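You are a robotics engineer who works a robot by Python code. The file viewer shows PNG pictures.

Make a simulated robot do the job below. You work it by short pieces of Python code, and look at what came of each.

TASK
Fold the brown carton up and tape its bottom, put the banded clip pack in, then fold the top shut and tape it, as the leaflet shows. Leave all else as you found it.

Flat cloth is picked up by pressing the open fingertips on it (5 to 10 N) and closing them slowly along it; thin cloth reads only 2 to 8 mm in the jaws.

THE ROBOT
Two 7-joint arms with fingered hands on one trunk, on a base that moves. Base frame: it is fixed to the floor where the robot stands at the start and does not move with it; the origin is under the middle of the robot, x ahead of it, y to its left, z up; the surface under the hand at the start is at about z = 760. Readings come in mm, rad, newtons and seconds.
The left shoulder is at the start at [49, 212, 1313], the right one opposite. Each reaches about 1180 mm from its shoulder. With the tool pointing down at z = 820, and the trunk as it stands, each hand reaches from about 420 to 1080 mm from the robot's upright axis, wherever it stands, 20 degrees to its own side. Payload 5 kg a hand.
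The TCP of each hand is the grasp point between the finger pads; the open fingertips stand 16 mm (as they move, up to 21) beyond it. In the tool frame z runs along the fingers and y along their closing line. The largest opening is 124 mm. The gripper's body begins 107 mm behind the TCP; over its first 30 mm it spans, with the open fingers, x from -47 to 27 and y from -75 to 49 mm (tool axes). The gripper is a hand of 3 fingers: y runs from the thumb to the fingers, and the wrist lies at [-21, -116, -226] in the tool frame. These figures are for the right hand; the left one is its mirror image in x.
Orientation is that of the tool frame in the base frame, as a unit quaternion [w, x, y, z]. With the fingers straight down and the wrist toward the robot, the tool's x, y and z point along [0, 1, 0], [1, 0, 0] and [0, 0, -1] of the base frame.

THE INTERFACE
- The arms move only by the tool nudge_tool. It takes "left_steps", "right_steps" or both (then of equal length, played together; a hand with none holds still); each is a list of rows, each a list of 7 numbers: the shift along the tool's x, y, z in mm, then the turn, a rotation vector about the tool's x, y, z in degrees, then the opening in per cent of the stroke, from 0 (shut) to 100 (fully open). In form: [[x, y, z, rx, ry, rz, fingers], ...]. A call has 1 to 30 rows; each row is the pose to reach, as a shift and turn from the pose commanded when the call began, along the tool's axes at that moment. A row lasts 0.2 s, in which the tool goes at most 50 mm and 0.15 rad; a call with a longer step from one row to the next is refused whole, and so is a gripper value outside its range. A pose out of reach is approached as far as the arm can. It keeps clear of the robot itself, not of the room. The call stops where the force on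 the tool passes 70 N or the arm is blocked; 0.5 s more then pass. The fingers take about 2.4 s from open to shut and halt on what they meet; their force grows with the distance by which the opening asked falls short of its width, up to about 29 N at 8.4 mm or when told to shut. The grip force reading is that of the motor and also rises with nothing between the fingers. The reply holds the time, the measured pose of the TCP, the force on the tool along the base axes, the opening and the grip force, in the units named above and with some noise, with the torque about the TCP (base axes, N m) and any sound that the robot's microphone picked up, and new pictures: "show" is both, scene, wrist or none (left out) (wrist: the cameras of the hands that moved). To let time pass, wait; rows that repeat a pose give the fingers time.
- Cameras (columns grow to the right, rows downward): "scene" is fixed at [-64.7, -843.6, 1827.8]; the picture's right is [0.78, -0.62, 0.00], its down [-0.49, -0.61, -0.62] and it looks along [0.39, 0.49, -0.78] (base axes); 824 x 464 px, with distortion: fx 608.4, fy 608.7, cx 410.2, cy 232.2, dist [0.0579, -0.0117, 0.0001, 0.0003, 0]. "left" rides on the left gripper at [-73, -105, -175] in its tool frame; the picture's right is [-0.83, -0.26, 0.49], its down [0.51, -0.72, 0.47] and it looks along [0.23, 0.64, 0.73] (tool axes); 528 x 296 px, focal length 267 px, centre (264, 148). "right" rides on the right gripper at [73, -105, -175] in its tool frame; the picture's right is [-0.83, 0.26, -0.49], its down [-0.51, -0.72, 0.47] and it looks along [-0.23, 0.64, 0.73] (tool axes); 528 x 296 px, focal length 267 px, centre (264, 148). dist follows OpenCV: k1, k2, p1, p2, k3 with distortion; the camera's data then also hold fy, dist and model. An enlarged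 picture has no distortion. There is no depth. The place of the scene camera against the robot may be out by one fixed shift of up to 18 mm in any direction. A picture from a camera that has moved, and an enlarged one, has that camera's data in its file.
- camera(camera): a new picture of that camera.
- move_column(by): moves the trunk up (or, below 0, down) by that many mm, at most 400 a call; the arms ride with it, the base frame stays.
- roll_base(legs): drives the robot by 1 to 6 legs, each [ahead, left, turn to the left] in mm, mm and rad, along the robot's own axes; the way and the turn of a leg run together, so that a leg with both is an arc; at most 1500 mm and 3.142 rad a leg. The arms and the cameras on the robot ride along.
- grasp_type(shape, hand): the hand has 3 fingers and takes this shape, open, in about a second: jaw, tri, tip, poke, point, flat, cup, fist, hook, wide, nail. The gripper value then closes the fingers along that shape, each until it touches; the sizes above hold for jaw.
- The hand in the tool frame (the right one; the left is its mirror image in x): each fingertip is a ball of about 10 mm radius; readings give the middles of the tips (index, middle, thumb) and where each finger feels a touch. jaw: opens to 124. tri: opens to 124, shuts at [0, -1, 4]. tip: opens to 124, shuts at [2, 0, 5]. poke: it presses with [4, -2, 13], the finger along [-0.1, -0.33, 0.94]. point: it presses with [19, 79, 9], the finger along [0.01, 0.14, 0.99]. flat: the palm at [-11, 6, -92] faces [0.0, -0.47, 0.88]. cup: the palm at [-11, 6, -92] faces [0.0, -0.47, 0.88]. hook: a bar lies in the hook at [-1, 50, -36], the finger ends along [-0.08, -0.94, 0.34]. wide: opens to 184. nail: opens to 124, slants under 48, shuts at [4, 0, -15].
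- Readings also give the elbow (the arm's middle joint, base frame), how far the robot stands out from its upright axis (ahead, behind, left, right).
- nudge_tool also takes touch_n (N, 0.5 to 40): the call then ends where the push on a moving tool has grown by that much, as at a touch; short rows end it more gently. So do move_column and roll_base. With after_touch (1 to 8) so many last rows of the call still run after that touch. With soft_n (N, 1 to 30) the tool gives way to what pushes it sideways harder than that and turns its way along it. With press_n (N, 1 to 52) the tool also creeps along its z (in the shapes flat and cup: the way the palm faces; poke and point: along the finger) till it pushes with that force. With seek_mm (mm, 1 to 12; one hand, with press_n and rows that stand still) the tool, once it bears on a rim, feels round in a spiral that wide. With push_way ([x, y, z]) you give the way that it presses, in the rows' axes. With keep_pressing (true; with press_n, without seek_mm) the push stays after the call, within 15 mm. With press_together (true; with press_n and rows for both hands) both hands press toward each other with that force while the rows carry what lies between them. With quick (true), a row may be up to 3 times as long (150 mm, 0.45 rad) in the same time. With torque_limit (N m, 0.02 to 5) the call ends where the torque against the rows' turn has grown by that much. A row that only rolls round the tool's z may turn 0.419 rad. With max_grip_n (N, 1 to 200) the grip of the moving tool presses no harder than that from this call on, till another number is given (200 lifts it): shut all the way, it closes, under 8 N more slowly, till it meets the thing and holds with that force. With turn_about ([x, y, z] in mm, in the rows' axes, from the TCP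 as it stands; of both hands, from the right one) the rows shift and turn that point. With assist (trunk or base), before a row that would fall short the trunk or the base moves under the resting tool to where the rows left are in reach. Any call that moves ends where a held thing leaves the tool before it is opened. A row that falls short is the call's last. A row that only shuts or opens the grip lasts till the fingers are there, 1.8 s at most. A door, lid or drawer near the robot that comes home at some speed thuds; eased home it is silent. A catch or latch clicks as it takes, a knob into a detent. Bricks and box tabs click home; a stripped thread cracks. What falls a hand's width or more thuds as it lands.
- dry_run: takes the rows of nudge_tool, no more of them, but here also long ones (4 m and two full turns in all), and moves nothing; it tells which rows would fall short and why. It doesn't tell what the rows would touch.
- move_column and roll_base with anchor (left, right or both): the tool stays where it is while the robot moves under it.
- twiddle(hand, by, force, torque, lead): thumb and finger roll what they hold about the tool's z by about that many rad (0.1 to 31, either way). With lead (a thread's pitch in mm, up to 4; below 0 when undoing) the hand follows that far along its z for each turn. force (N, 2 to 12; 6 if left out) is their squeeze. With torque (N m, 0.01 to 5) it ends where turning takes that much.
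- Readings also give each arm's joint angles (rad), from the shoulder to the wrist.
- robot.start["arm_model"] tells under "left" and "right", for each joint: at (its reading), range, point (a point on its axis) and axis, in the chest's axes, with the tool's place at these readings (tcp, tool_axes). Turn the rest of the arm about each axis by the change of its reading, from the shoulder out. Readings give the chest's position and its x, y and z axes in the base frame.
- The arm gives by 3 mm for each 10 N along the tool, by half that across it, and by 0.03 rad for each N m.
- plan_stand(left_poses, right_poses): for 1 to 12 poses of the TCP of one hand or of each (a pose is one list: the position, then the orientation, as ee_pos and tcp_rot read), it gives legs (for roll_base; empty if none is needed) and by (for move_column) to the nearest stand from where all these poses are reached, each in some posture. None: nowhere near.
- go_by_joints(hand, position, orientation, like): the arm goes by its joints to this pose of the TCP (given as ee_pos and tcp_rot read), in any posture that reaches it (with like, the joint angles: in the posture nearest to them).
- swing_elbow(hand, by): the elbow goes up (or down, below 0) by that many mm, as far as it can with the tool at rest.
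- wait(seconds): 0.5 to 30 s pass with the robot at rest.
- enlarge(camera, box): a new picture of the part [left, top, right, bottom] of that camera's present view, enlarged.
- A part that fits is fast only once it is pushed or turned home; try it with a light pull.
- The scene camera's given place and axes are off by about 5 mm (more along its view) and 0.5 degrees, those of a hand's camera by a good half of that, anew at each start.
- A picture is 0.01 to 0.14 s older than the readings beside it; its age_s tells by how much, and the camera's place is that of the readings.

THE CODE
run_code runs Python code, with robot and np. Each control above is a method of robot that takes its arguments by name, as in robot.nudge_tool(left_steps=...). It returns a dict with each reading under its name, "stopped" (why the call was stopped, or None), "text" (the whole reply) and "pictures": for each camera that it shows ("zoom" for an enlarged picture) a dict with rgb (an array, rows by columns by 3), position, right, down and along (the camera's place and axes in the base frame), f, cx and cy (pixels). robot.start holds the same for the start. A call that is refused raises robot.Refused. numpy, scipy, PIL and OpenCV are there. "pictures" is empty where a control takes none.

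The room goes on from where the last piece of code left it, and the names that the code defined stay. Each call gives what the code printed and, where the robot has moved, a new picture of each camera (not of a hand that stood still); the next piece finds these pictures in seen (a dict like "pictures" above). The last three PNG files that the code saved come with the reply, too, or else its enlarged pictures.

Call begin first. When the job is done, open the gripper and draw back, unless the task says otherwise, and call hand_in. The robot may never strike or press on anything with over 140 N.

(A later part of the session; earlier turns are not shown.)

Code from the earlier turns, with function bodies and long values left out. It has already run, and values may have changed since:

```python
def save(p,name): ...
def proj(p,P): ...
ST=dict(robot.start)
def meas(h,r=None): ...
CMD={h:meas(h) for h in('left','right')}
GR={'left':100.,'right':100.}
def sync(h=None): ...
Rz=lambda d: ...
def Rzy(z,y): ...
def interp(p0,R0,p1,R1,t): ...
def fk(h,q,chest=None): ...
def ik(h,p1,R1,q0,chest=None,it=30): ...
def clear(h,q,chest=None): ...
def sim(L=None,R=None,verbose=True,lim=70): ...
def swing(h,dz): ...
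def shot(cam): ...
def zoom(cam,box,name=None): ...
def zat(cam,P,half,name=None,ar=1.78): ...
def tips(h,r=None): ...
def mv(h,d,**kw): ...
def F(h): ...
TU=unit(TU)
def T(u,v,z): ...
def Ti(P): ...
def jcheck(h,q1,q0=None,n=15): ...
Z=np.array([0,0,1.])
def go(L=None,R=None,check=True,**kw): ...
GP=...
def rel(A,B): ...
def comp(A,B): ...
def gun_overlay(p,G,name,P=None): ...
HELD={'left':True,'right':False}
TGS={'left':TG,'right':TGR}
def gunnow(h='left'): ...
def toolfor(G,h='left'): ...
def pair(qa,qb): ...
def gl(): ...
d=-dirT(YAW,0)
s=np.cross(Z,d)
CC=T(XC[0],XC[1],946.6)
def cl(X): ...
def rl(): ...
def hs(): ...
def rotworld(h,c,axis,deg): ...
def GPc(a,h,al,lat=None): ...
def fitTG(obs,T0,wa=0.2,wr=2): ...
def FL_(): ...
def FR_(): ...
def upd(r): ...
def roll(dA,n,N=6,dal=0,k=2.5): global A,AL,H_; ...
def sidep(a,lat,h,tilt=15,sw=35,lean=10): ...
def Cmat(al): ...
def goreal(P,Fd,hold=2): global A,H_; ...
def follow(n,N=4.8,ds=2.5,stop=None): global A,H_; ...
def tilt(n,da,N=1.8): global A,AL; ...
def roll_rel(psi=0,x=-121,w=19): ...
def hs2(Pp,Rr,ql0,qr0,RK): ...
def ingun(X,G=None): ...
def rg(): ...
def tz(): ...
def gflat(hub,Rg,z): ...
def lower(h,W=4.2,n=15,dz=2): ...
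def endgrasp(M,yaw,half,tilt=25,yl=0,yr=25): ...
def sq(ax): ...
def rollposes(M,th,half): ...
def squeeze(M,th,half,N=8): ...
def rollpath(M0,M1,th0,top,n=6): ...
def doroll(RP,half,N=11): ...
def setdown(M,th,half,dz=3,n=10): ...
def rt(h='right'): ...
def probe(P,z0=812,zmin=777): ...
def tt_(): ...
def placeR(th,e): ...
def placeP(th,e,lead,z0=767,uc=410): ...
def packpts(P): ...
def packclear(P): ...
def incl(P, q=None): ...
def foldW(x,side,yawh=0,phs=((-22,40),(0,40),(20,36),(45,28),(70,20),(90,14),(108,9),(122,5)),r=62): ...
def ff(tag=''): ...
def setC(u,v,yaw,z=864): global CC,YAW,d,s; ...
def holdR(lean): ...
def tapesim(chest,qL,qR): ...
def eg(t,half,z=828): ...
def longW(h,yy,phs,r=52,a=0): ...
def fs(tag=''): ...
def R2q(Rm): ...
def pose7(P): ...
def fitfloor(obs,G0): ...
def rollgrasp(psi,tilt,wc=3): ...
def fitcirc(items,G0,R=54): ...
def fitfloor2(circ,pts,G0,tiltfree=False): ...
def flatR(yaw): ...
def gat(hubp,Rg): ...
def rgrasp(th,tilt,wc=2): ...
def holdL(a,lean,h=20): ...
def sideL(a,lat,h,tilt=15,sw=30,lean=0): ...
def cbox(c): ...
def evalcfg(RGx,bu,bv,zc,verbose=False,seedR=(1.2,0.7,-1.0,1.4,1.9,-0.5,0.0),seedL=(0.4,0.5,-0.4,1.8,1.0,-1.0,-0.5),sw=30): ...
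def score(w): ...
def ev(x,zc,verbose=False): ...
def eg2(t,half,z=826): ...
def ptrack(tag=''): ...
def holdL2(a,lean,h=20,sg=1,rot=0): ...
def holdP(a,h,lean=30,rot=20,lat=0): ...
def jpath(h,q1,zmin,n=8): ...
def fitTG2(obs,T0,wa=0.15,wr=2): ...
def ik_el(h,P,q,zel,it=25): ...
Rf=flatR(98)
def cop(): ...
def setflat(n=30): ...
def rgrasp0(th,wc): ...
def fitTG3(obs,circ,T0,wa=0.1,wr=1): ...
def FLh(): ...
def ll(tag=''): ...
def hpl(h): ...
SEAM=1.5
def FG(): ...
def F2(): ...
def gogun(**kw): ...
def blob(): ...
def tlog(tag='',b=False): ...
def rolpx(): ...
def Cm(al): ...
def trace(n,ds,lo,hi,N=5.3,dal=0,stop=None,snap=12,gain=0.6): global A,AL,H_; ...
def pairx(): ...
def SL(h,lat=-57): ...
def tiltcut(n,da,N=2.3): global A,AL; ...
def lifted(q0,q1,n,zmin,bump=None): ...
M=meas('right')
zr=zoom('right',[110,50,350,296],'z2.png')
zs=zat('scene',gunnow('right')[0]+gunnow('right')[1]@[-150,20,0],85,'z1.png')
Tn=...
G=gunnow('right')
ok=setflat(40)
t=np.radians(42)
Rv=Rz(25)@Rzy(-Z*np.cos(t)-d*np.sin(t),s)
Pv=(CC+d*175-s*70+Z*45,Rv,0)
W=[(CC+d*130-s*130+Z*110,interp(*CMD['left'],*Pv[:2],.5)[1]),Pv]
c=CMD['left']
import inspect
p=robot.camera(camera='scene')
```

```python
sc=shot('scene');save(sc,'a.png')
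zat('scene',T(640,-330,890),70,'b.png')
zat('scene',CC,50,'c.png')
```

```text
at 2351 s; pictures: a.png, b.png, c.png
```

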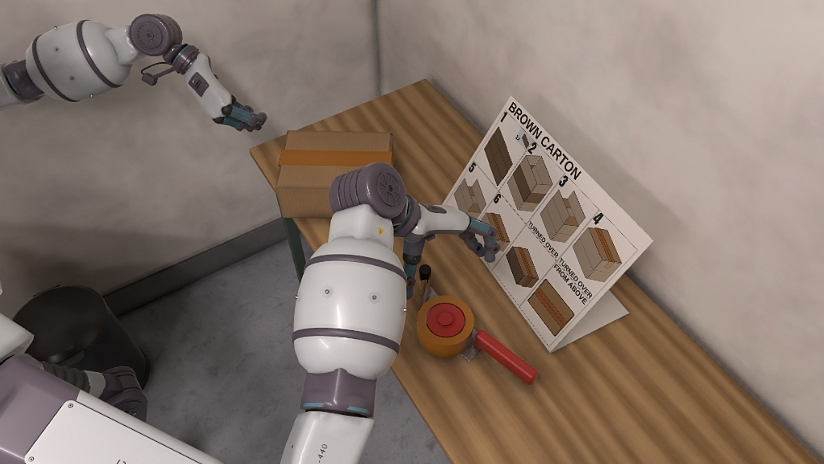

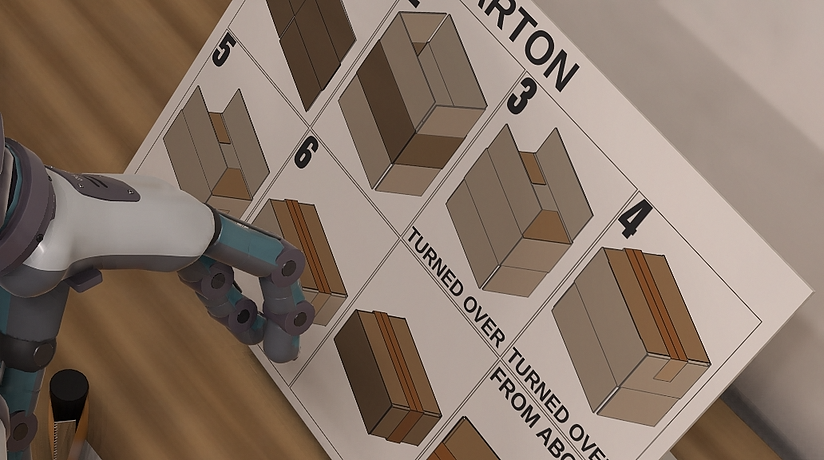

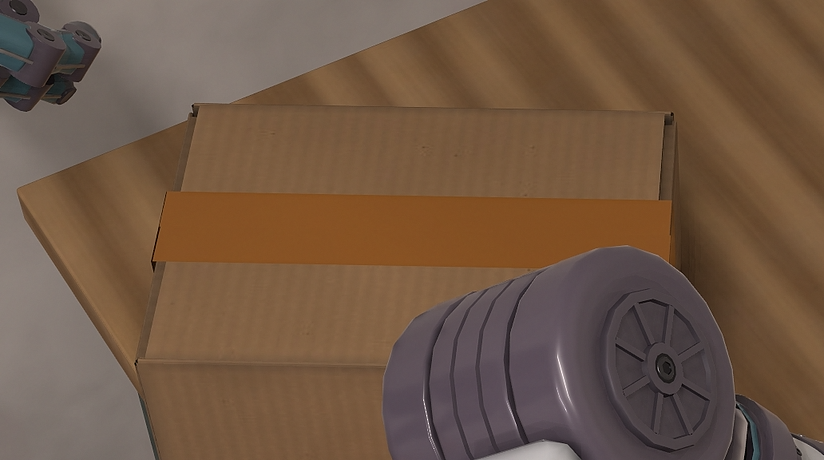

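```python
print(Ti(ST['left_elbow']).round(),ST['left_joint angles'],Ti(meas('left')[0]).round(), clear('left',ST['left_joint angles']))
print(Ti(ST['right_elbow']).round(),ST['right_joint angles'],Ti(meas('right')[0]).round())
print(GP)
GPARK=gat(T(400,-390,788.7),flatR(98))
pr=shot('right');save(pr,'a.png')
pz=zat('scene',T(400,-420,790),75,'b.png')
for k in ['rol','face']:
    print(k,proj(pz,GPARK[0]+GPARK[1]@np.array(GP[k],float)))
print(proj(pz,GPARK[0]+GPARK[1]@np.array([-299,-16,17.])))
```

```text
[-244.  467. 1004.] [0.237, 0.853, 0.038, 2.056, 1.477, -1.066, -1.709] [293. 211. 910.] {'wallL': (np.float64(52.30899070952097), 'elbow'), 'wallB': (np.float64(491.773081480394), 'tip'), 'table': (np.float64(130.0194520458208), 'tip'), 'leaf': (np.float64(436.98492826254346), 'tip'), 'cab': (np.float64(290.7987711310872), 'elbow'), 'bin': (np.float64(585.5725794100005), 'elbow'), 'carton': (np.float64(23.661754909914393), 'tip')}
[  -2. -654. 1081.] [1.063, 0.833, -0.819, 2.014, 0.438, -1.604, 0.675] [ 402. -383.  960.]
{'rol': [0, 0, 25], 'rolb': [0, 0, -25], 'hub': [-116, 42, 30], 'hubb': [-116, 42, -29], 'teeth': [-16, 24.5, 24.5], 'teethb': [-16, 24.5, -25.5], 'hend': [-299, -16.1, 2], 'hfront': [-170, 6.9, 2], 'prear': [-199, 40.5, -28.7], 'ptop': [-88, 59, -28.7], 'prt': [-193, 43, -28.7], 'prb': [-183, -11, -28.7], 'face': [-116, 42, 25]}
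rol [[317.75   20.631]]
face [[388.29  175.819]]
[[670.487 338.008]]
at 2351 s; pictures: a.png, b.png
```

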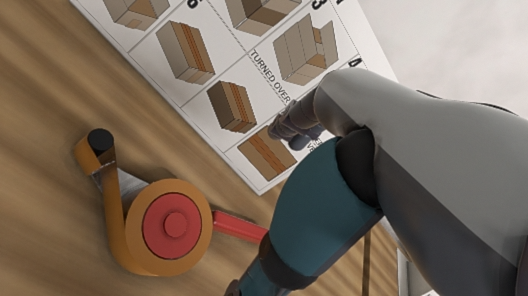

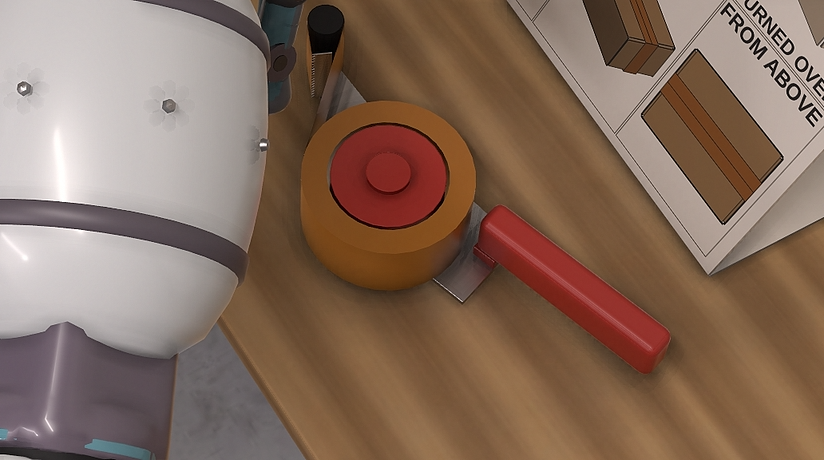

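```python
G1=fitfloor([(pz,'rol',326,18),(pz,'face',388.5,176.5),(pz,(-299,-16,17),660,350),(pr,'rol',100,139),(pr,'face',171,225)],GPARK)
gun_overlay(pz,G1,'a.png');gun_overlay(pr,G1,'b.png')
HOV=sideL(30,-160,110,18,28)
q=np.array(ST['left_joint angles'])
qh,er=ik_el('left',HOV,q,1095);print(qh.round(2),er,Ti(fk('left',qh)[2][3]).round());jcheck('left',qh)
qh2,er=ik('left',*HOV,q,it=80);print(qh2.round(2),er,Ti(fk('left',qh2)[2][3]).round());jcheck('left',qh2)
qs_,er=ik_el('left',SL(9),qh,1095);print(qs_.round(2),er,Ti(fk('left',qs_)[2][3]).round(),clear('left',qs_)['wallL'])
```

```text
[ 6.2 -0.7 -3.1] [0.9 1.9 0.1 1.4 4. ]
[ 1.2   0.69 -0.54  1.13  1.83 -1.68 -1.42] 0.002996091755788472 [  63.  395. 1095.]
{'wallL': (52, 'elbow', np.float64(0.0)), 'table': (107, 'tip', np.float64(0.36)), 'carton': (5, 'tip', np.float64(0.43))}
tcp(uvz) [[294.0, 211.0, 911.0], [323.0, 214.0, 895.0], [350.0, 213.0, 887.0], [376.0, 209.0, 888.0], [401.0, 206.0, 896.0], [424.0, 203.0, 914.0], [446.0, 203.0, 940.0], [465.0, 206.0, 974.0]]
[ 1.17  0.65 -0.45  1.13  1.75 -1.73 -1.41] 0.0009619110614546046 [  65.  382. 1082.]
{'wallL': (52, 'elbow', np.float64(0.0)), 'table': (108, 'tip', np.float64(0.36)), 'carton': (13, 'tip', np.float64(0.43))}
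tcp(uvz) [[294.0, 211.0, 911.0], [324.0, 219.0, 896.0], [352.0, 220.0, 889.0], [378.0, 219.0, 889.0], [403.0, 215.0, 898.0], [426.0, 211.0, 915.0], [447.0, 208.0, 940.0], [465.0, 206.0, 974.0]]
[ 1.14  0.81 -0.91  1.38  1.97 -1.3  -1.41] 0.1686884974064276 [  20.  435. 1095.] (np.float64(85.06531929708797), 'elbow')
at 2351 s; pictures: a.png, b.png
```

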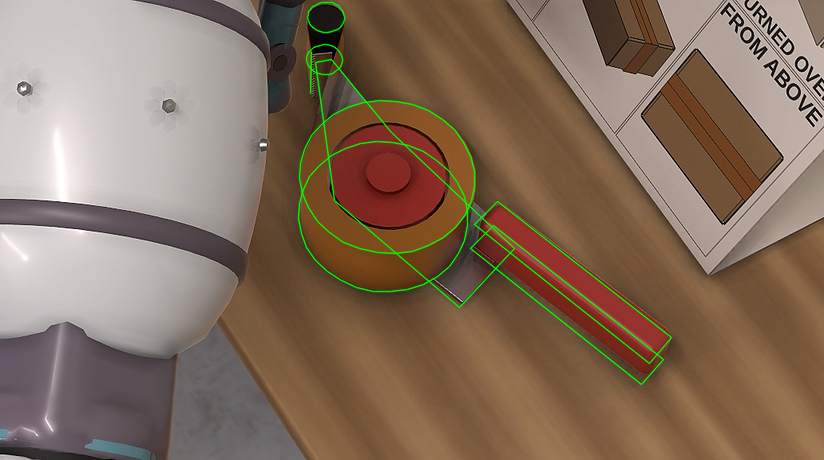

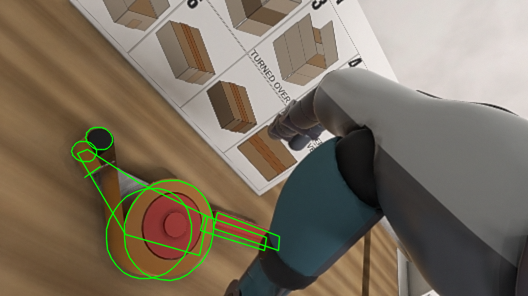

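```python
GPARK=G1
sync('left') if 'h' in inspect.signature(sync).parameters else sync()
P0=meas('left');Pm=(P0[0]+Z*40+TU*30,P0[1])
def lstat(): 
    c=clear('left',ST['left_joint angles']);print(np.round(ST['left_joint angles'],2),Ti(ST['left_elbow']).round(),{k:round(x[0]) for k,x in c.items() if x[0]<130},F('left').round(1))
go(L=Pm,v=12,quiet=True);lstat()
```

```text
[ 0.37  0.87 -0.01  2.03  1.49 -1.11 -1.64] [-197.  473. 1008.] {'wallL': 47, 'carton': 61} [0.8 0.  0. ]
at 2353 s; pictures: scene, left
```

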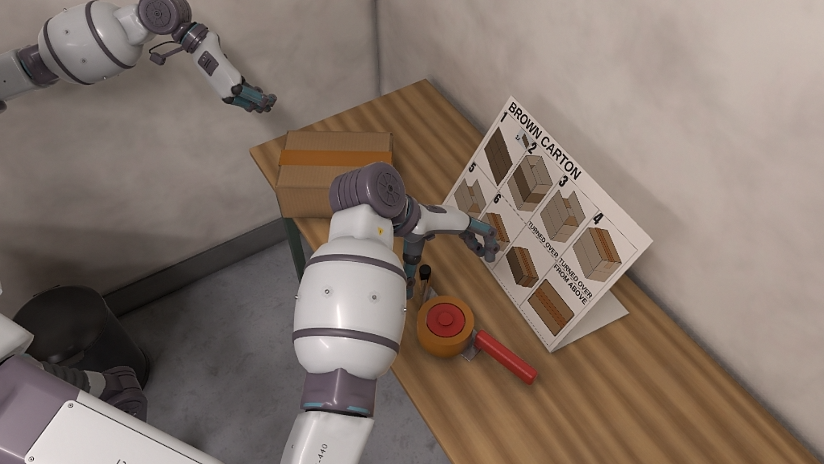

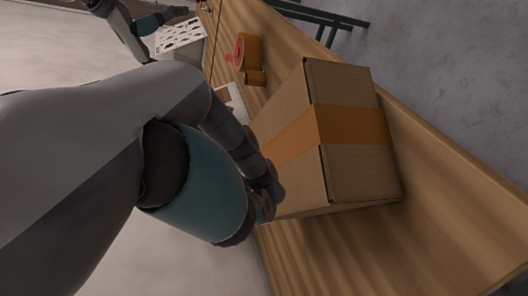

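```python
def swg(h,dz):
    c=CMD[h];upd(robot.swing_elbow(hand=h,by=float(dz)));CMD[h]=c
swg('left',-30);lstat()
P0=CMD['left']
for t in np.linspace(0,1,6)[1:]:
    go(L=interp(*P0[:2],*HOV,t),v=12,w=0.06,quiet=True);lstat()
    if clear('left',ST['left_joint angles'])['wallL'][0]<40: break
```

```text
[ 0.37  0.77  0.06  2.03  1.44 -1.23 -1.66] [-199.  439.  975.] {'wallL': 80, 'carton': 61} [-0.2  0.2  0.7]
[ 0.54  0.78 -0.04  1.89  1.5  -1.33 -1.57] [-142.  440.  990.] {'wallL': 80, 'carton': 66} [ 0.   0.1 -0.8]
[ 0.7   0.76 -0.13  1.74  1.56 -1.45 -1.51] [ -87.  430. 1003.] {'wallL': 89, 'carton': 71} [0.3 0.6 0.6]
[ 0.86  0.71 -0.21  1.56  1.61 -1.57 -1.46] [ -35.  414. 1019.] {'wallL': 107, 'carton': 77} [-0.1 -1.   0.5]
[ 1.    0.66 -0.28  1.36  1.64 -1.68 -1.42] [  17.  387. 1040.] {'wallL': 126, 'carton': 84} [ 0.  -0.3 -0.3]
[ 1.15  0.59 -0.34  1.11  1.66 -1.79 -1.4 ] [  72.  360. 1067.] {'carton': 90} [-0.2 -0.8 -0.6]
at 2359 s; pictures: scene, left
```

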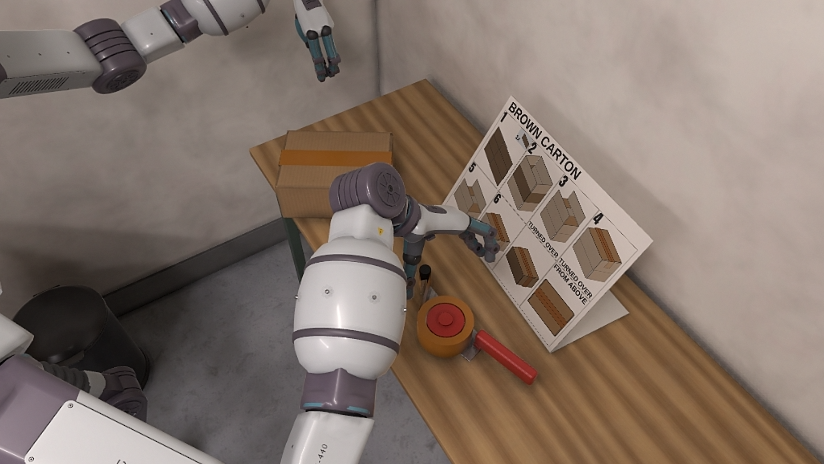

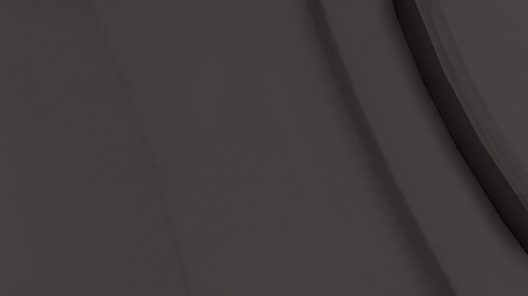

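```python
swg('left',28);lstat()
RG=rgrasp0(85,0);PG=comp(GPARK,RG)
print(Ti(PG[0]).round(1),GR)
def rstat():
    c=clear('right',ST['right_joint angles']);print(np.round(ST['right_joint angles'],2),Ti(ST['right_elbow']).round(),Ti(meas('right')[0]).round(1),{k:(round(x[0]),x[1]) for k,x in c.items() if x[0]<100},F('right').round(1),ST['right_width'],ST['right_grip_force'],ST['right_touch'])
go(R=(PG[0]+Z*70,PG[1],76),v=15,w=0.06,quiet=True);rstat()
pr=shot('right');gun_overlay(pr,GPARK,'a.png')
print([ingun(t,GPARK) for t in tips('right')])
```

```text
[ 1.19  0.67 -0.51  1.12  1.8  -1.7  -1.42] [  64.  390. 1092.] {'wallL': 124, 'carton': 90} [ 0.6 -0.4  0.6]
[ 399.7 -386.5  794.2] {'left': 0.0, 'right': 76.0}
Traceback (most recent call last):
  File "code434", line 6, in <module>
    go(R=(PG[0]+Z*70,PG[1],76),v=15,w=0.06,quiet=True);rstat()
                                                       ~~~~~^^
  File "code434", line 5, in rstat
    c=clear('right',ST['right_joint angles']);print(np.round(ST['right_joint angles'],2),Ti(ST['right_elbow']).round(),Ti(meas('right')[0]).round(1),{k:(round(x[0]),x[1]) for k,x in c.items() if x[0]<100},F('right').round(1),ST['right_width'],ST['right_grip_force'],ST['right_touch'])
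                                                                                                                                                                                                                                                                          ~~^^^^^^^^^^^^^^^
KeyError: 'right_touch'
at 2362 s; pictures: scene, right
```

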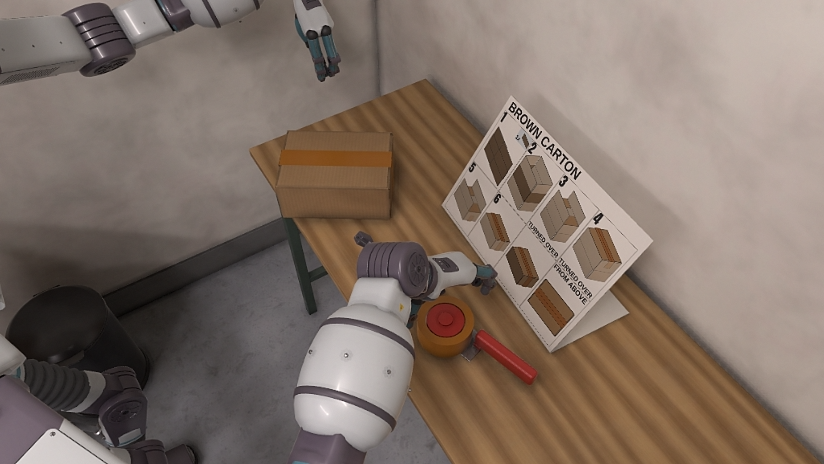

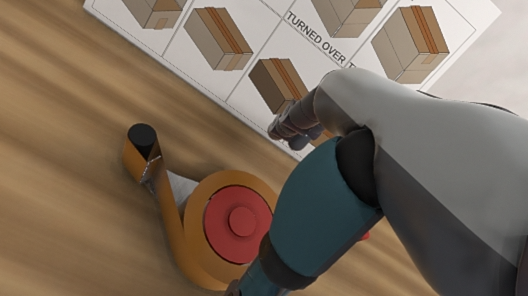

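```python
def rstat():
    c=clear('right',ST['right_joint angles']);print(np.round(ST['right_joint angles'],2),Ti(ST['right_elbow']).round(),Ti(meas('right')[0]).round(1),{k:(round(x[0]),x[1]) for k,x in c.items() if x[0]<100},F('right').round(1),ST['right_width'],ST['right_grip_force'],ST.get('right_touch'))
rstat()
pr=zoom('right',[60,100,400,296]);gun_overlay(pr,GPARK,'a.png')
zoom('right',[150,0,330,101],'b.png')
zoom('right',[340,0,500,90],'c.png')
print([ingun(t,GPARK) for t in tips('right')])
```

```text
[ 0.85  0.9  -0.73  1.92  0.56 -1.2   0.79] [ -70. -676. 1058.] [ 400.2 -384.6  864.6] {'table': (92, 'tip')} [-0.2 -0.2  1.3] 135.2 0.2 None
[array([-110.9,  -37.1,   75.4]), array([-136.2,  -37.8,   75.8]), array([-105.1,  120.4,   77.8])]
at 2362 s; pictures: a.png, b.png, c.png
```

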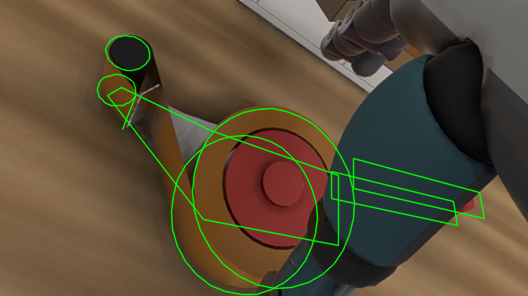

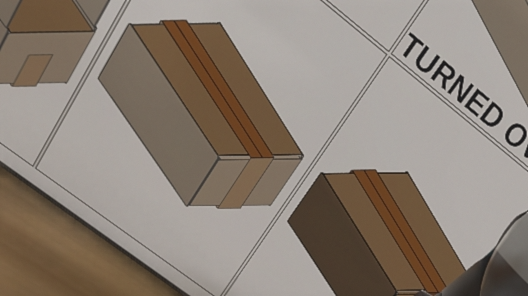

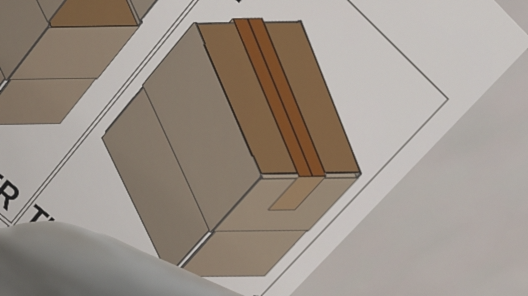

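```python
r=go(R=(PG[0],PG[1],76),v=6,w=0.04,hold=2,quiet=True,touch_n=5,check=False);print(r['stopped']);rstat()
print([ingun(t,GPARK) for t in tips('right')])
r=go(R=(PG[0],PG[1],64),hold=3,quiet=True,check=False);rstat()
print([ingun(t,GPARK) for t in tips('right')])
```

```text
None
[ 0.78  0.85 -0.75  1.84  0.48 -1.1   0.79] [ -81. -663. 1030.] [ 399.7 -384.1  794.8] {'table': (23, 'tip'), 'leaf': (72, 'tip')} [ 0.2  0.2 -0.5] 135.2 0.1 None
[array([-110.4,  -36.6,    5.7]), array([-135.7,  -37.4,    6.1]), array([-104.6,  120.8,    7.9])]
[ 0.78  0.85 -0.75  1.84  0.48 -1.1   0.79] [ -81. -663. 1030.] [ 399.9 -384.2  795.3] {'table': (18, 'tip'), 'leaf': (79, 'tip')} [0.4 0.3 1.7] 122.9 6.5 [[7.1, 49.0, -18.1], None, [0.9, -52.3, -18.9]]
[array([-109.5,  -25.2,    1.1]), array([-135.1,  -28.4,    3.3]), array([-105. ,  112.8,    4.4])]
at 2367 s; pictures: scene, right
```

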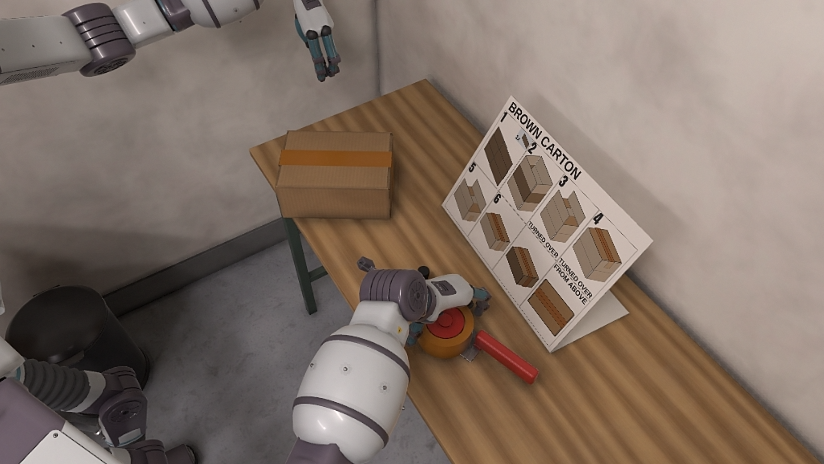

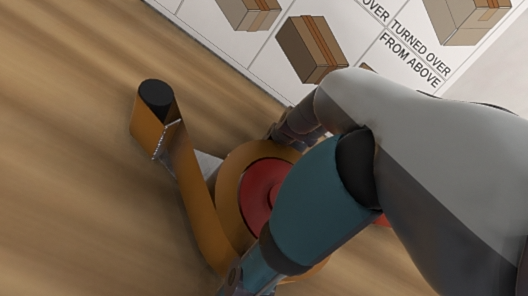

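```python
r=go(R=(PG[0],PG[1],0),hold=3,quiet=True,check=False,max_grip_n=200);rstat()
print([ingun(t,GPARK) for t in tips('right')])
TGS['right']=rel(meas('right'),GPARK);HELD['right']=True
pr=zoom('right',[100,40,360,296]);gun_overlay(pr,gunnow('right'),'a.png')
Pl=(PG[0]+Z*140,PG[1]);q0,er=ik('right',*Pl,np.array(ST['right_joint angles']));print(q0.round(2))
Pn=toolfor(gat(T(450,-230,990),GPc(0,0,85,0)[1]),'right');qn,er=ik('right',*Pn,np.array([0.96,0.71,-0.69,1.37,-0.67,1.29,-0.01]));print(qn.round(2),er)
QS=lifted(q0,qn,14,800,[-0.2,0,0,0.3,0,0,0])
```

```text
[ 0.79  0.85 -0.75  1.84  0.48 -1.1   0.79] [ -80. -660. 1030.] [ 399.5 -384.2  794.8] {'table': (18, 'tip'), 'leaf': (88, 'tip')} [-0.5  0.7  1.2] 107.0 29.2 [[8.2, 50.8, -19.4], [-15.4, 52.7, 5.3], [0.2, -51.0, -19.4]]
[array([-109.1,  -16.8,    1. ]), array([-133.3,  -18.3,    0.9]), array([-106.1,  101.6,    0.7])]
[ 0.92  0.92 -0.68  1.99  0.65 -1.32  0.77]
[ 0.96  0.71 -0.69  1.38 -0.67  1.29  0.  ] 0.013514794295076314
[ 0.88  0.91 -0.68  2.01  0.55 -1.14  0.72] [ 419. -353.  938.] 1066 295 {} 393
[ 0.84  0.89 -0.68  2.03  0.46 -0.95  0.66] [ 431. -318.  949.] 1054 282 {} 356
[ 0.81  0.88 -0.68  2.05  0.36 -0.76  0.61] [ 439. -285.  966.] 1043 270 {} 323
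[ 0.78  0.86 -0.69  2.05  0.27 -0.58  0.55] [ 442. -254.  985.] 1033 261 {} 294
[ 0.76  0.85 -0.69  2.04  0.18 -0.39  0.5 ] [ 442. -228. 1007.] 1025 256 {} 270
[ 0.74  0.83 -0.69  2.02  0.08 -0.2   0.44] [ 440. -207. 1027.] 1019 254 {} 254
[ 0.74  0.82 -0.69  1.98 -0.01 -0.02  0.39] [ 437. -191. 1043.] 1014 256 {} 245
[ 0.75  0.8  -0.69  1.93 -0.1   0.17  0.33] [ 435. -180. 1054.] 1011 262 {} 243
[ 0.77  0.79 -0.69  1.87 -0.2   0.36  0.28] [ 434. -175. 1058.] 1009 274 {} 247
[ 0.79  0.77 -0.69  1.79 -0.29  0.54  0.22] [ 435. -175. 1055.] 1010 280 {'carton': (88, 'roller')} 259
[ 0.83  0.76 -0.69  1.69 -0.39  0.73  0.17] [ 438. -181. 1045.] 1012 278 {'carton': (71, 'roller')} 278
[ 0.87  0.74 -0.69  1.59 -0.48  0.92  0.11] [ 442. -193. 1029.] 1017 277 {'carton': (61, 'roller')} 290
[ 0.91  0.73 -0.69  1.49 -0.57  1.1   0.06] [ 445. -211. 1009.] 1023 277 {'carton': (72, 'roller')} 309
[ 0.96  0.71 -0.69  1.38 -0.67  1.29  0.  ] [ 447. -235.  986.] 1030 278 {} 336
at 2368 s; pictures: scene, right, a.png
```

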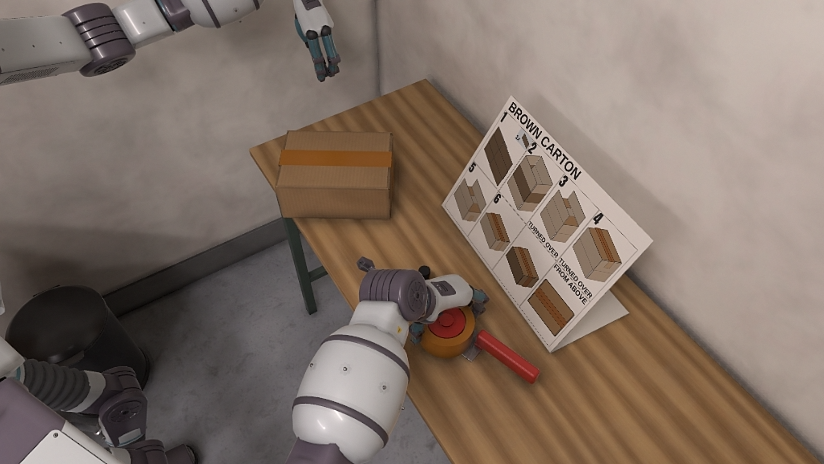

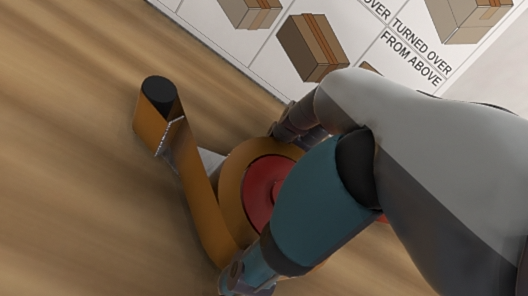

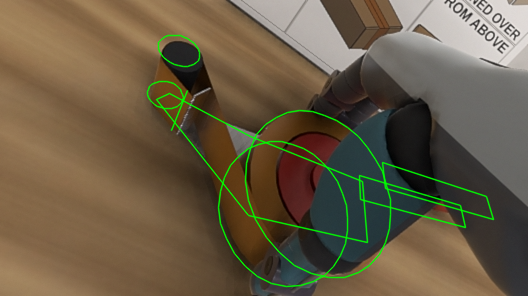

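```python
print(fk('right',np.array([0.68,0.52,-0.18,1.99,0.46,-1.55,0.3]))[2][3])
r=go(R=[(PG[0]+Z*20,PG[1])],v=8,quiet=True,check=False);r=go(R=Pl,v=25,quiet=True);rstat()
q=np.array(ST['right_joint angles'])
for ze in (1040,1000,970,950):
    q_,e_=ik_el('right',Pl,q,ze);print(ze,q_.round(2))
```

```text
[-130.88  -538.585  937.091]
[ 0.92  0.92 -0.68  2.    0.64 -1.32  0.78] [ -53. -682. 1078.] [ 398.3 -386.2  934.6] {} [-0.2  0.6 -3.6] 107.4 28.9 [[8.3, 51.3, -18.1], [-15.4, 52.9, 5.3], [-0.3, -50.8, -18.9]]
1040 [ 0.83  0.84 -0.54  1.99  0.6  -1.39  0.68]
1000 [ 0.76  0.74 -0.4   1.99  0.55 -1.45  0.58]
970 [ 0.72  0.65 -0.31  1.99  0.5  -1.51  0.49]
950 [ 0.69  0.58 -0.25  1.99  0.46 -1.54  0.43]
at 2371 s; pictures: scene, right
```

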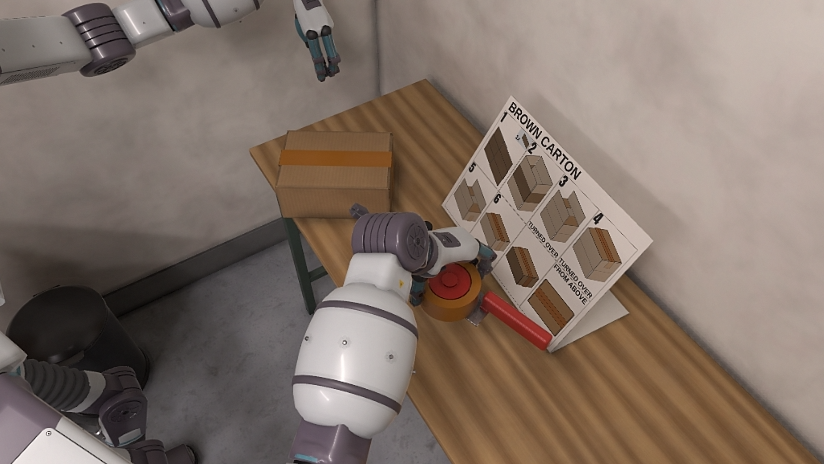

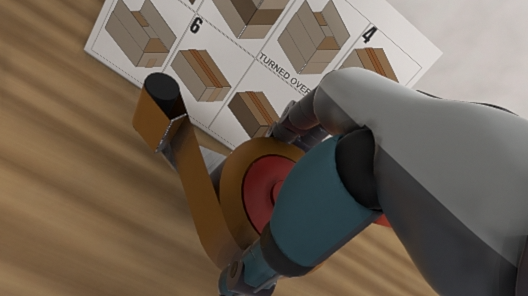

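```python
swg('right',-135);rstat()
q0=np.array(ST['right_joint angles'])
QS=lifted(q0,qn,14,800,[-0.2,0,0,0.3,0,0,0])
```

```text
[ 0.69  0.56 -0.23  1.99  0.44 -1.54  0.41] [ -74. -562.  949.] [ 399.8 -385.6  935.2] {} [ 0.9 -0.7 -4.5] 107.3 28.8 [[7.8, 51.4, -18.4], [-14.2, 53.5, 4.6], [-0.4, -50.8, -18.6]]
[ 0.66  0.57 -0.26  2.01  0.37 -1.34  0.38] [ 428. -371.  947.] 945 211 {} 409
[ 0.64  0.58 -0.29  2.03  0.29 -1.13  0.35] [ 450. -352.  965.] 944 212 {} 385
[ 0.62  0.59 -0.33  2.05  0.21 -0.93  0.32] [ 465. -329.  988.] 943 214 {} 358
[ 0.61  0.6  -0.36  2.05  0.13 -0.73  0.29] [ 475. -305. 1014.] 943 214 {} 332
[ 0.6   0.62 -0.39  2.04  0.05 -0.53  0.26] [ 479. -279. 1039.] 944 212 {} 307
[ 0.61  0.63 -0.43  2.02 -0.03 -0.33  0.23] [ 479. -254. 1061.] 947 214 {} 283
[ 0.62  0.64 -0.46  1.98 -0.11 -0.12  0.2 ] [ 475. -231. 1078.] 951 220 {} 263
[ 0.65  0.65 -0.49  1.93 -0.19  0.08  0.18] [ 471. -210. 1088.] 957 228 {} 249
[ 0.68  0.66 -0.53  1.87 -0.27  0.28  0.15] [ 465. -193. 1089.] 965 238 {} 242
[ 0.73  0.67 -0.56  1.79 -0.35  0.48  0.12] [ 460. -183. 1081.] 974 244 {} 245
[ 0.78  0.68 -0.59  1.69 -0.43  0.68  0.09] [ 456. -181. 1065.] 986 251 {'carton': (88, 'roller')} 262
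[ 0.83  0.69 -0.63  1.59 -0.51  0.88  0.06] [ 453. -188. 1042.] 999 259 {'carton': (66, 'roller')} 285
[ 0.9   0.7  -0.66  1.49 -0.59  1.09  0.03] [ 450. -206. 1015.] 1015 268 {'carton': (67, 'roller')} 304
[ 0.96  0.71 -0.69  1.38 -0.67  1.29  0.  ] [ 445. -235.  987.] 1032 277 {} 337
at 2372 s; pictures: scene
```

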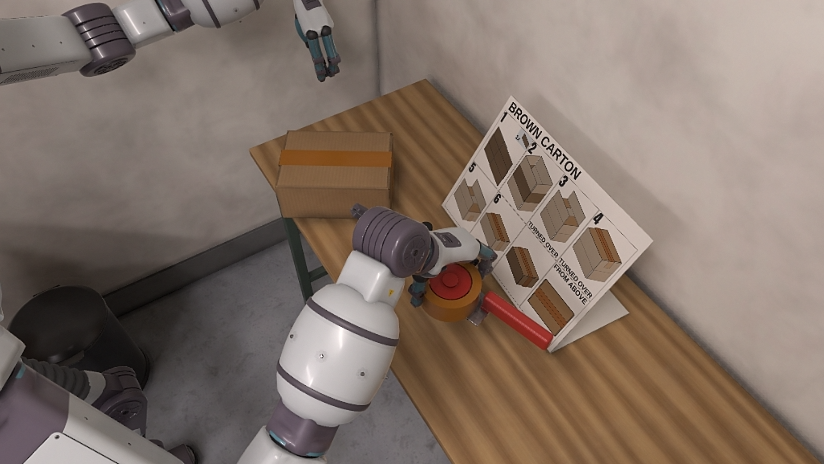

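```python
W=[fk('right',q)[:2] for q in QS]
r=go(R=W,v=30,w=0.1,hold=2,quiet=True);print(r['stopped']);rstat()
G=gunnow('right');M1=meas('right')
pw=zoom('right',[100,40,360,296]);gun_overlay(pw,G,'a.png')
ps=zat('scene',G[0]+G[1]@[-130,20,0],75);gun_overlay(ps,G,'b.png');save(ps,'c.png')
```

```text
None
[ 1.08  0.8  -0.93  1.38 -0.48  1.21 -0.12] [   7. -639. 1076.] [ 444.1 -234.7  986.8] {'table': (95, 'roller')} [-0.1 -0.6 -4.7] 108.2 29.0 [[7.1, 50.9, 6.3], [-14.3, 53.0, 6.1], [1.1, -51.0, -17.3]]
at 2381 s; pictures: scene, right, a.png, b.png, c.png
```

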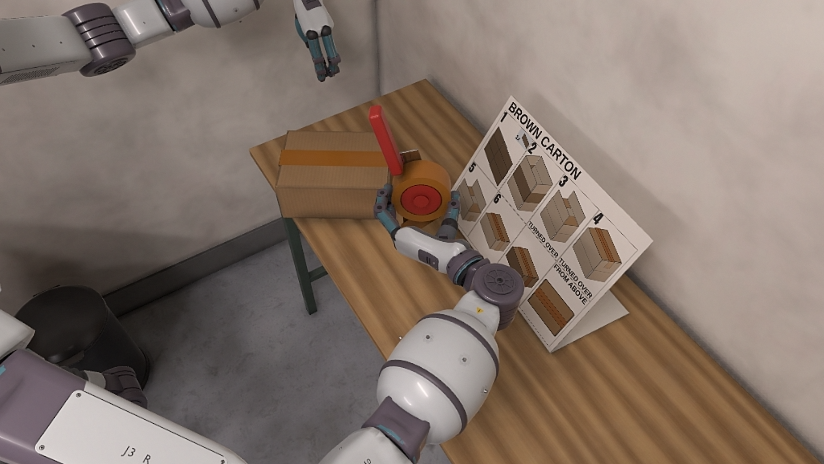

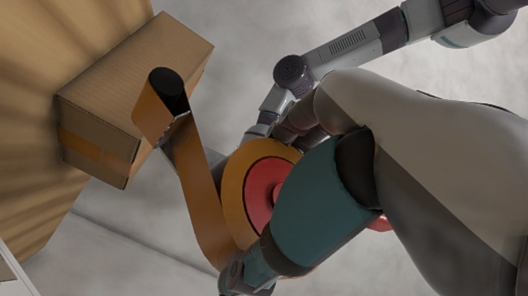

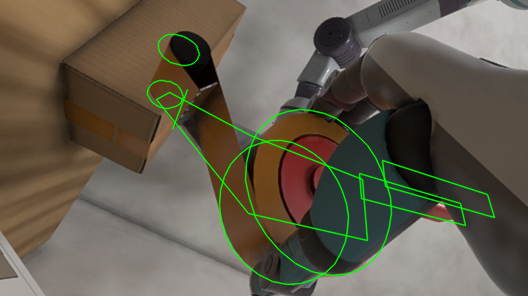

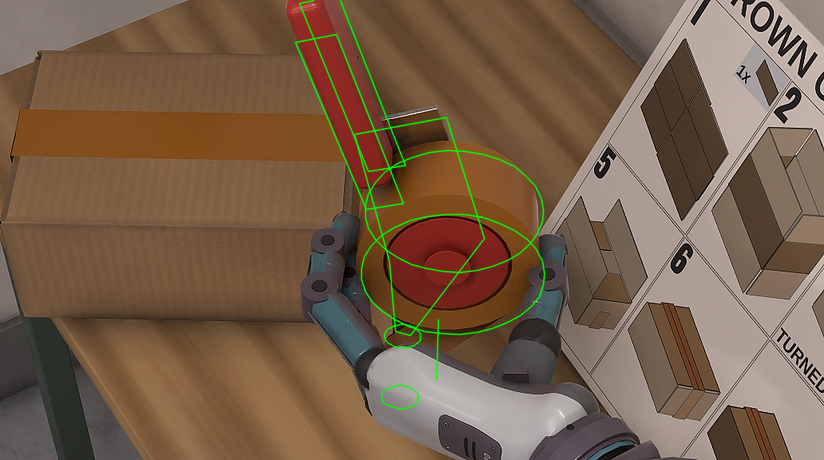

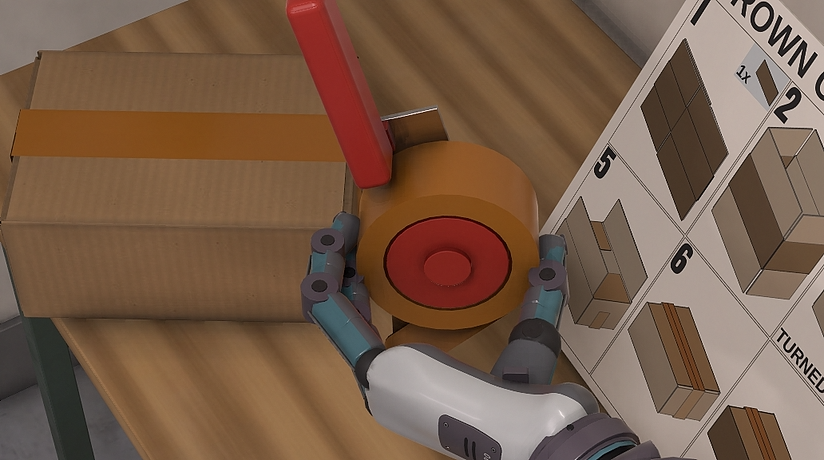

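```python
pw=zoom('right',[115,50,275,200]);save(pw,'a.png')
ps2=zat('scene',G[0]+G[1]@[-200,0,0],50);save(ps2,'b.png')
pw2=zoom('right',[200,110,410,296]);save(pw2,'c.png')
for k in['rol','rolb','teeth','teethb']: print(k,proj(pw,G[0]+G[1]@np.array(GP[k],float)).round())
for k in['face','prear','prb','prt','hend']: print(k,proj(ps2,G[0]+G[1]@np.array(GP[k],float)).round())
```

```text
rol [[188.  64.]]
rolb [[165. 140.]]
teeth [[202. 133.]]
teethb [[175. 201.]]
face [[539. 423.]]
prear [[522. 174.]]
prb [[392. 210.]]
prt [[529. 185.]]
hend [[336.  37.]]
at 2381 s; pictures: a.png, b.png, c.png
```

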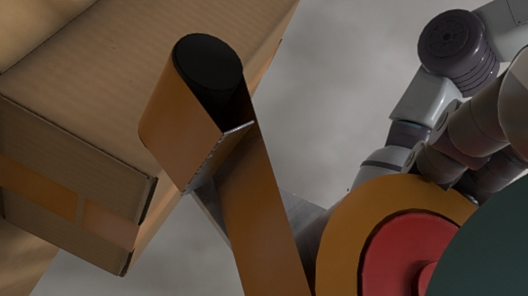

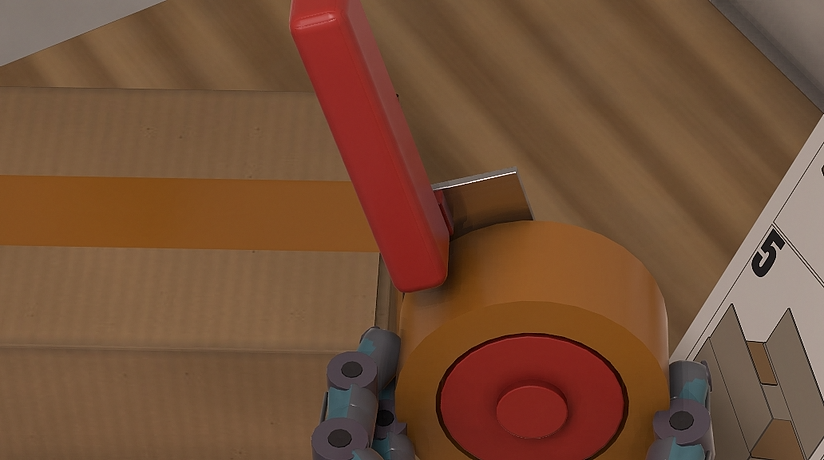

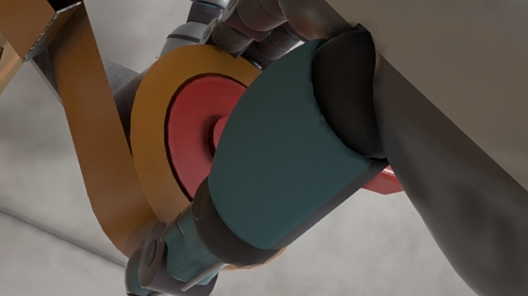

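```python
M=meas('right')
TGn=fitTG3([(M,pw,'rol',207,61),(M,pw,'teeth',224,134),(M,pw,'teethb',182,194),(M,ps2,'face',532,402),(M,ps2,'prear',516,168)],[(M,pw2,131,135),(M,pw2,145,77),(M,pw2,195,44),(M,pw2,140,188)],TGS['right'])
TG_old=TGS['right'];TGS['right']=TGn;G=gunnow('right')
gun_overlay(pw,G,'a.png');gun_overlay(ps,G,'b.png');gun_overlay(pw2,G,'c.png')
print(cl(G[0]))
```

```text
roller shift [-3.9 -2.4  4. ] hub [-4.1 -1.9 -2.9] rot [-1.  -3.  -0.2] res [0.3 1.6 1.3 3.2 3.9] [-0.1 -0.5 -0.7  0.8]
[-159.9  217.3   11.4]
at 2381 s; pictures: a.png, b.png, c.png
```

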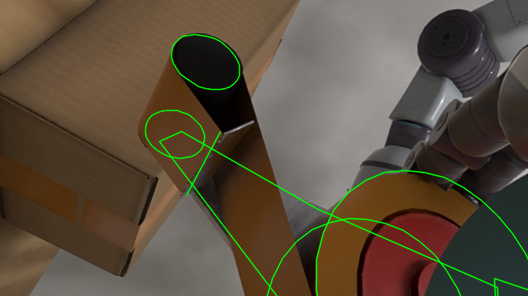

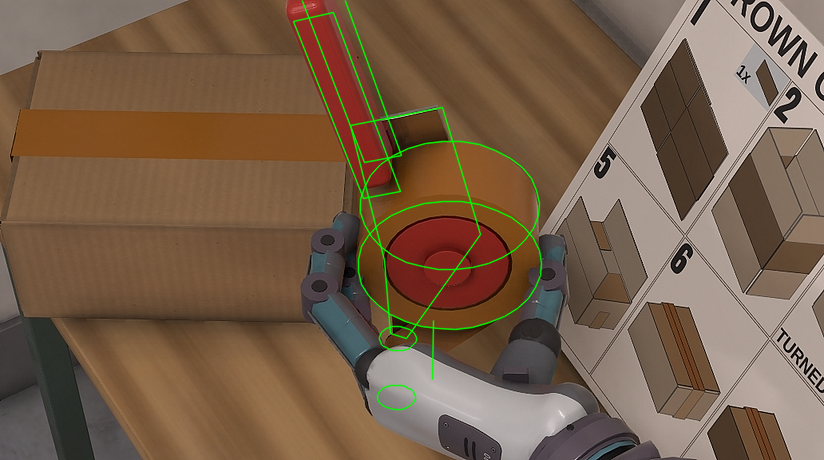

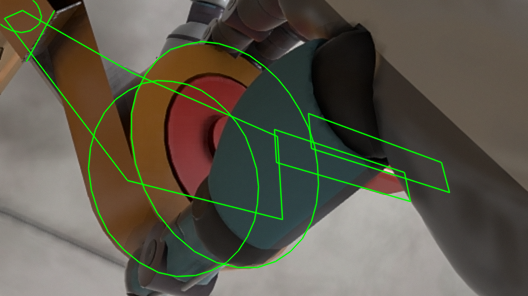

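```python
ps3=zat('scene',G[0]+G[1]@[-250,0,0],45);save(ps3,'a.png');gun_overlay(ps3,G,'b.png')
print(proj(ps3,G[0]+G[1]@np.array(GP['hend'],float)))
```

```text
[[346.519 119.466]]
at 2381 s; pictures: a.png, b.png
```

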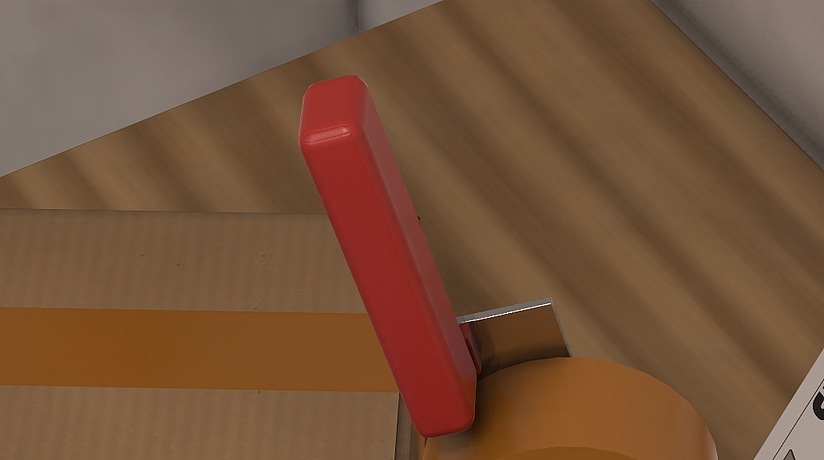

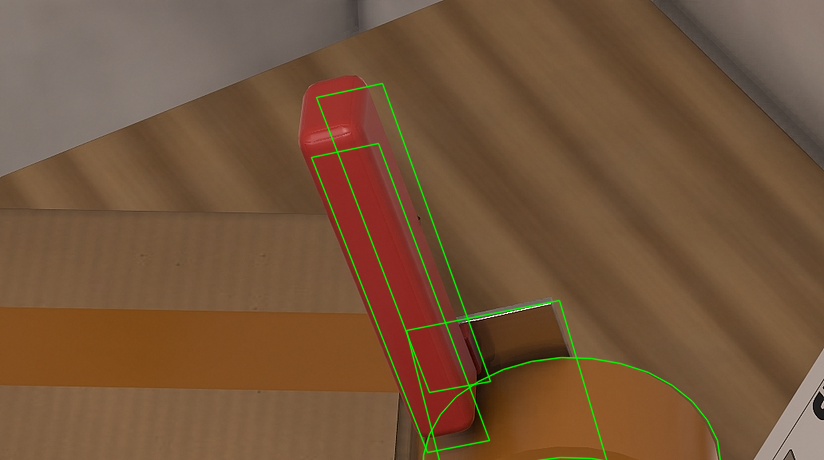

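```python
TGn=fitTG3([(M,pw,'rol',207,61),(M,pw,'teeth',224,134),(M,pw,'teethb',182,194),(M,ps2,'face',532,402),(M,ps2,'prear',516,168),(M,ps3,'hend',331,108)],[(M,pw2,131,135),(M,pw2,145,77),(M,pw2,195,44),(M,pw2,140,188)],TG_old)
TGS['right']=TGn;G=gunnow('right');print(cl(G[0]))
gun_overlay(pw,G,'a.png');gun_overlay(ps3,G,'b.png')
qL,e_=ik('left',*SL(9),np.array(ST['left_joint angles']),it=80)
q=np.array(ST['right_joint angles'])
for a,h,al,lat in [(-160,20,88,120),(-150,20,90,SEAM),(-141,-20,91,SEAM),(-141,-58,91,SEAM),(-127,-60,91,SEAM),(-127,-60,93,SEAM),(-127,-60,88,SEAM),(-127,0,85,SEAM)]:
    P=toolfor(GPc(a,h,al,lat),'right');q,e=ik('right',*P,q,it=80);c=clear('right',q)
    print((a,h,al),q.round(2),round(e,1),round(fk('right',q)[2][3][2]),{k:(round(x[0]),x[1]) for k,x in c.items() if x[0]<70},pair(qL,q)[0])
```

```text
roller shift [-3.1  0.4  7. ] hub [-4.3 -1.9 -3. ] rot [-0.3 -4.8  1.1] res [0.7 1.2 0.7 2.6 5.  1.7] [ 0.8  0.1 -0.7  1.7]
[-162.7  220.3   10.8]
(-160, 20, 88) [ 1.14  0.6  -0.94  1.19 -0.45  1.24 -0.14] 0.0 1052 {'carton': (27, 'roller')} 186
(-150, 20, 90) [ 1.24  0.37 -0.97  0.94 -0.48  1.24 -0.14] 0.0 1057 {'leaf': (59, 'cam'), 'carton': (-4, 'roller')} 126
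(-141, -20, 91) [ 1.21  0.34 -0.98  0.87 -0.48  1.27 -0.19] 0.0 1043 {'table': (66, 'cam'), 'leaf': (45, 'cam'), 'carton': (-18, 'roller')} 118
(-141, -58, 91) [ 1.21  0.29 -0.98  0.75 -0.48  1.33 -0.25] 0.0 1036 {'table': (28, 'cam'), 'leaf': (26, 'cam'), 'carton': (-30, 'gplate')} 121
(-127, -60, 91) [ 1.18  0.31 -0.98  0.82 -0.48  1.3  -0.25] 0.0 1029 {'table': (26, 'cam'), 'leaf': (36, 'cam'), 'carton': (-30, 'gplate')} 108
(-127, -60, 93) [ 1.18  0.3  -0.97  0.78 -0.46  1.32 -0.24] 0.2 1029 {'table': (21, 'cam'), 'leaf': (33, 'cam'), 'carton': (-30, 'gplate')} 112
(-127, -60, 88) [ 1.18  0.33 -0.99  0.87 -0.51  1.26 -0.27] 0.0 1029 {'table': (26, 'roller'), 'leaf': (40, 'cam'), 'carton': (-30, 'gplate')} 102
(-127, 0, 85) [ 1.2   0.41 -1.    1.06 -0.53  1.16 -0.19] 0.2 1045 {'carton': (-18, 'roller')} 94
at 2381 s; pictures: a.png, b.png
```

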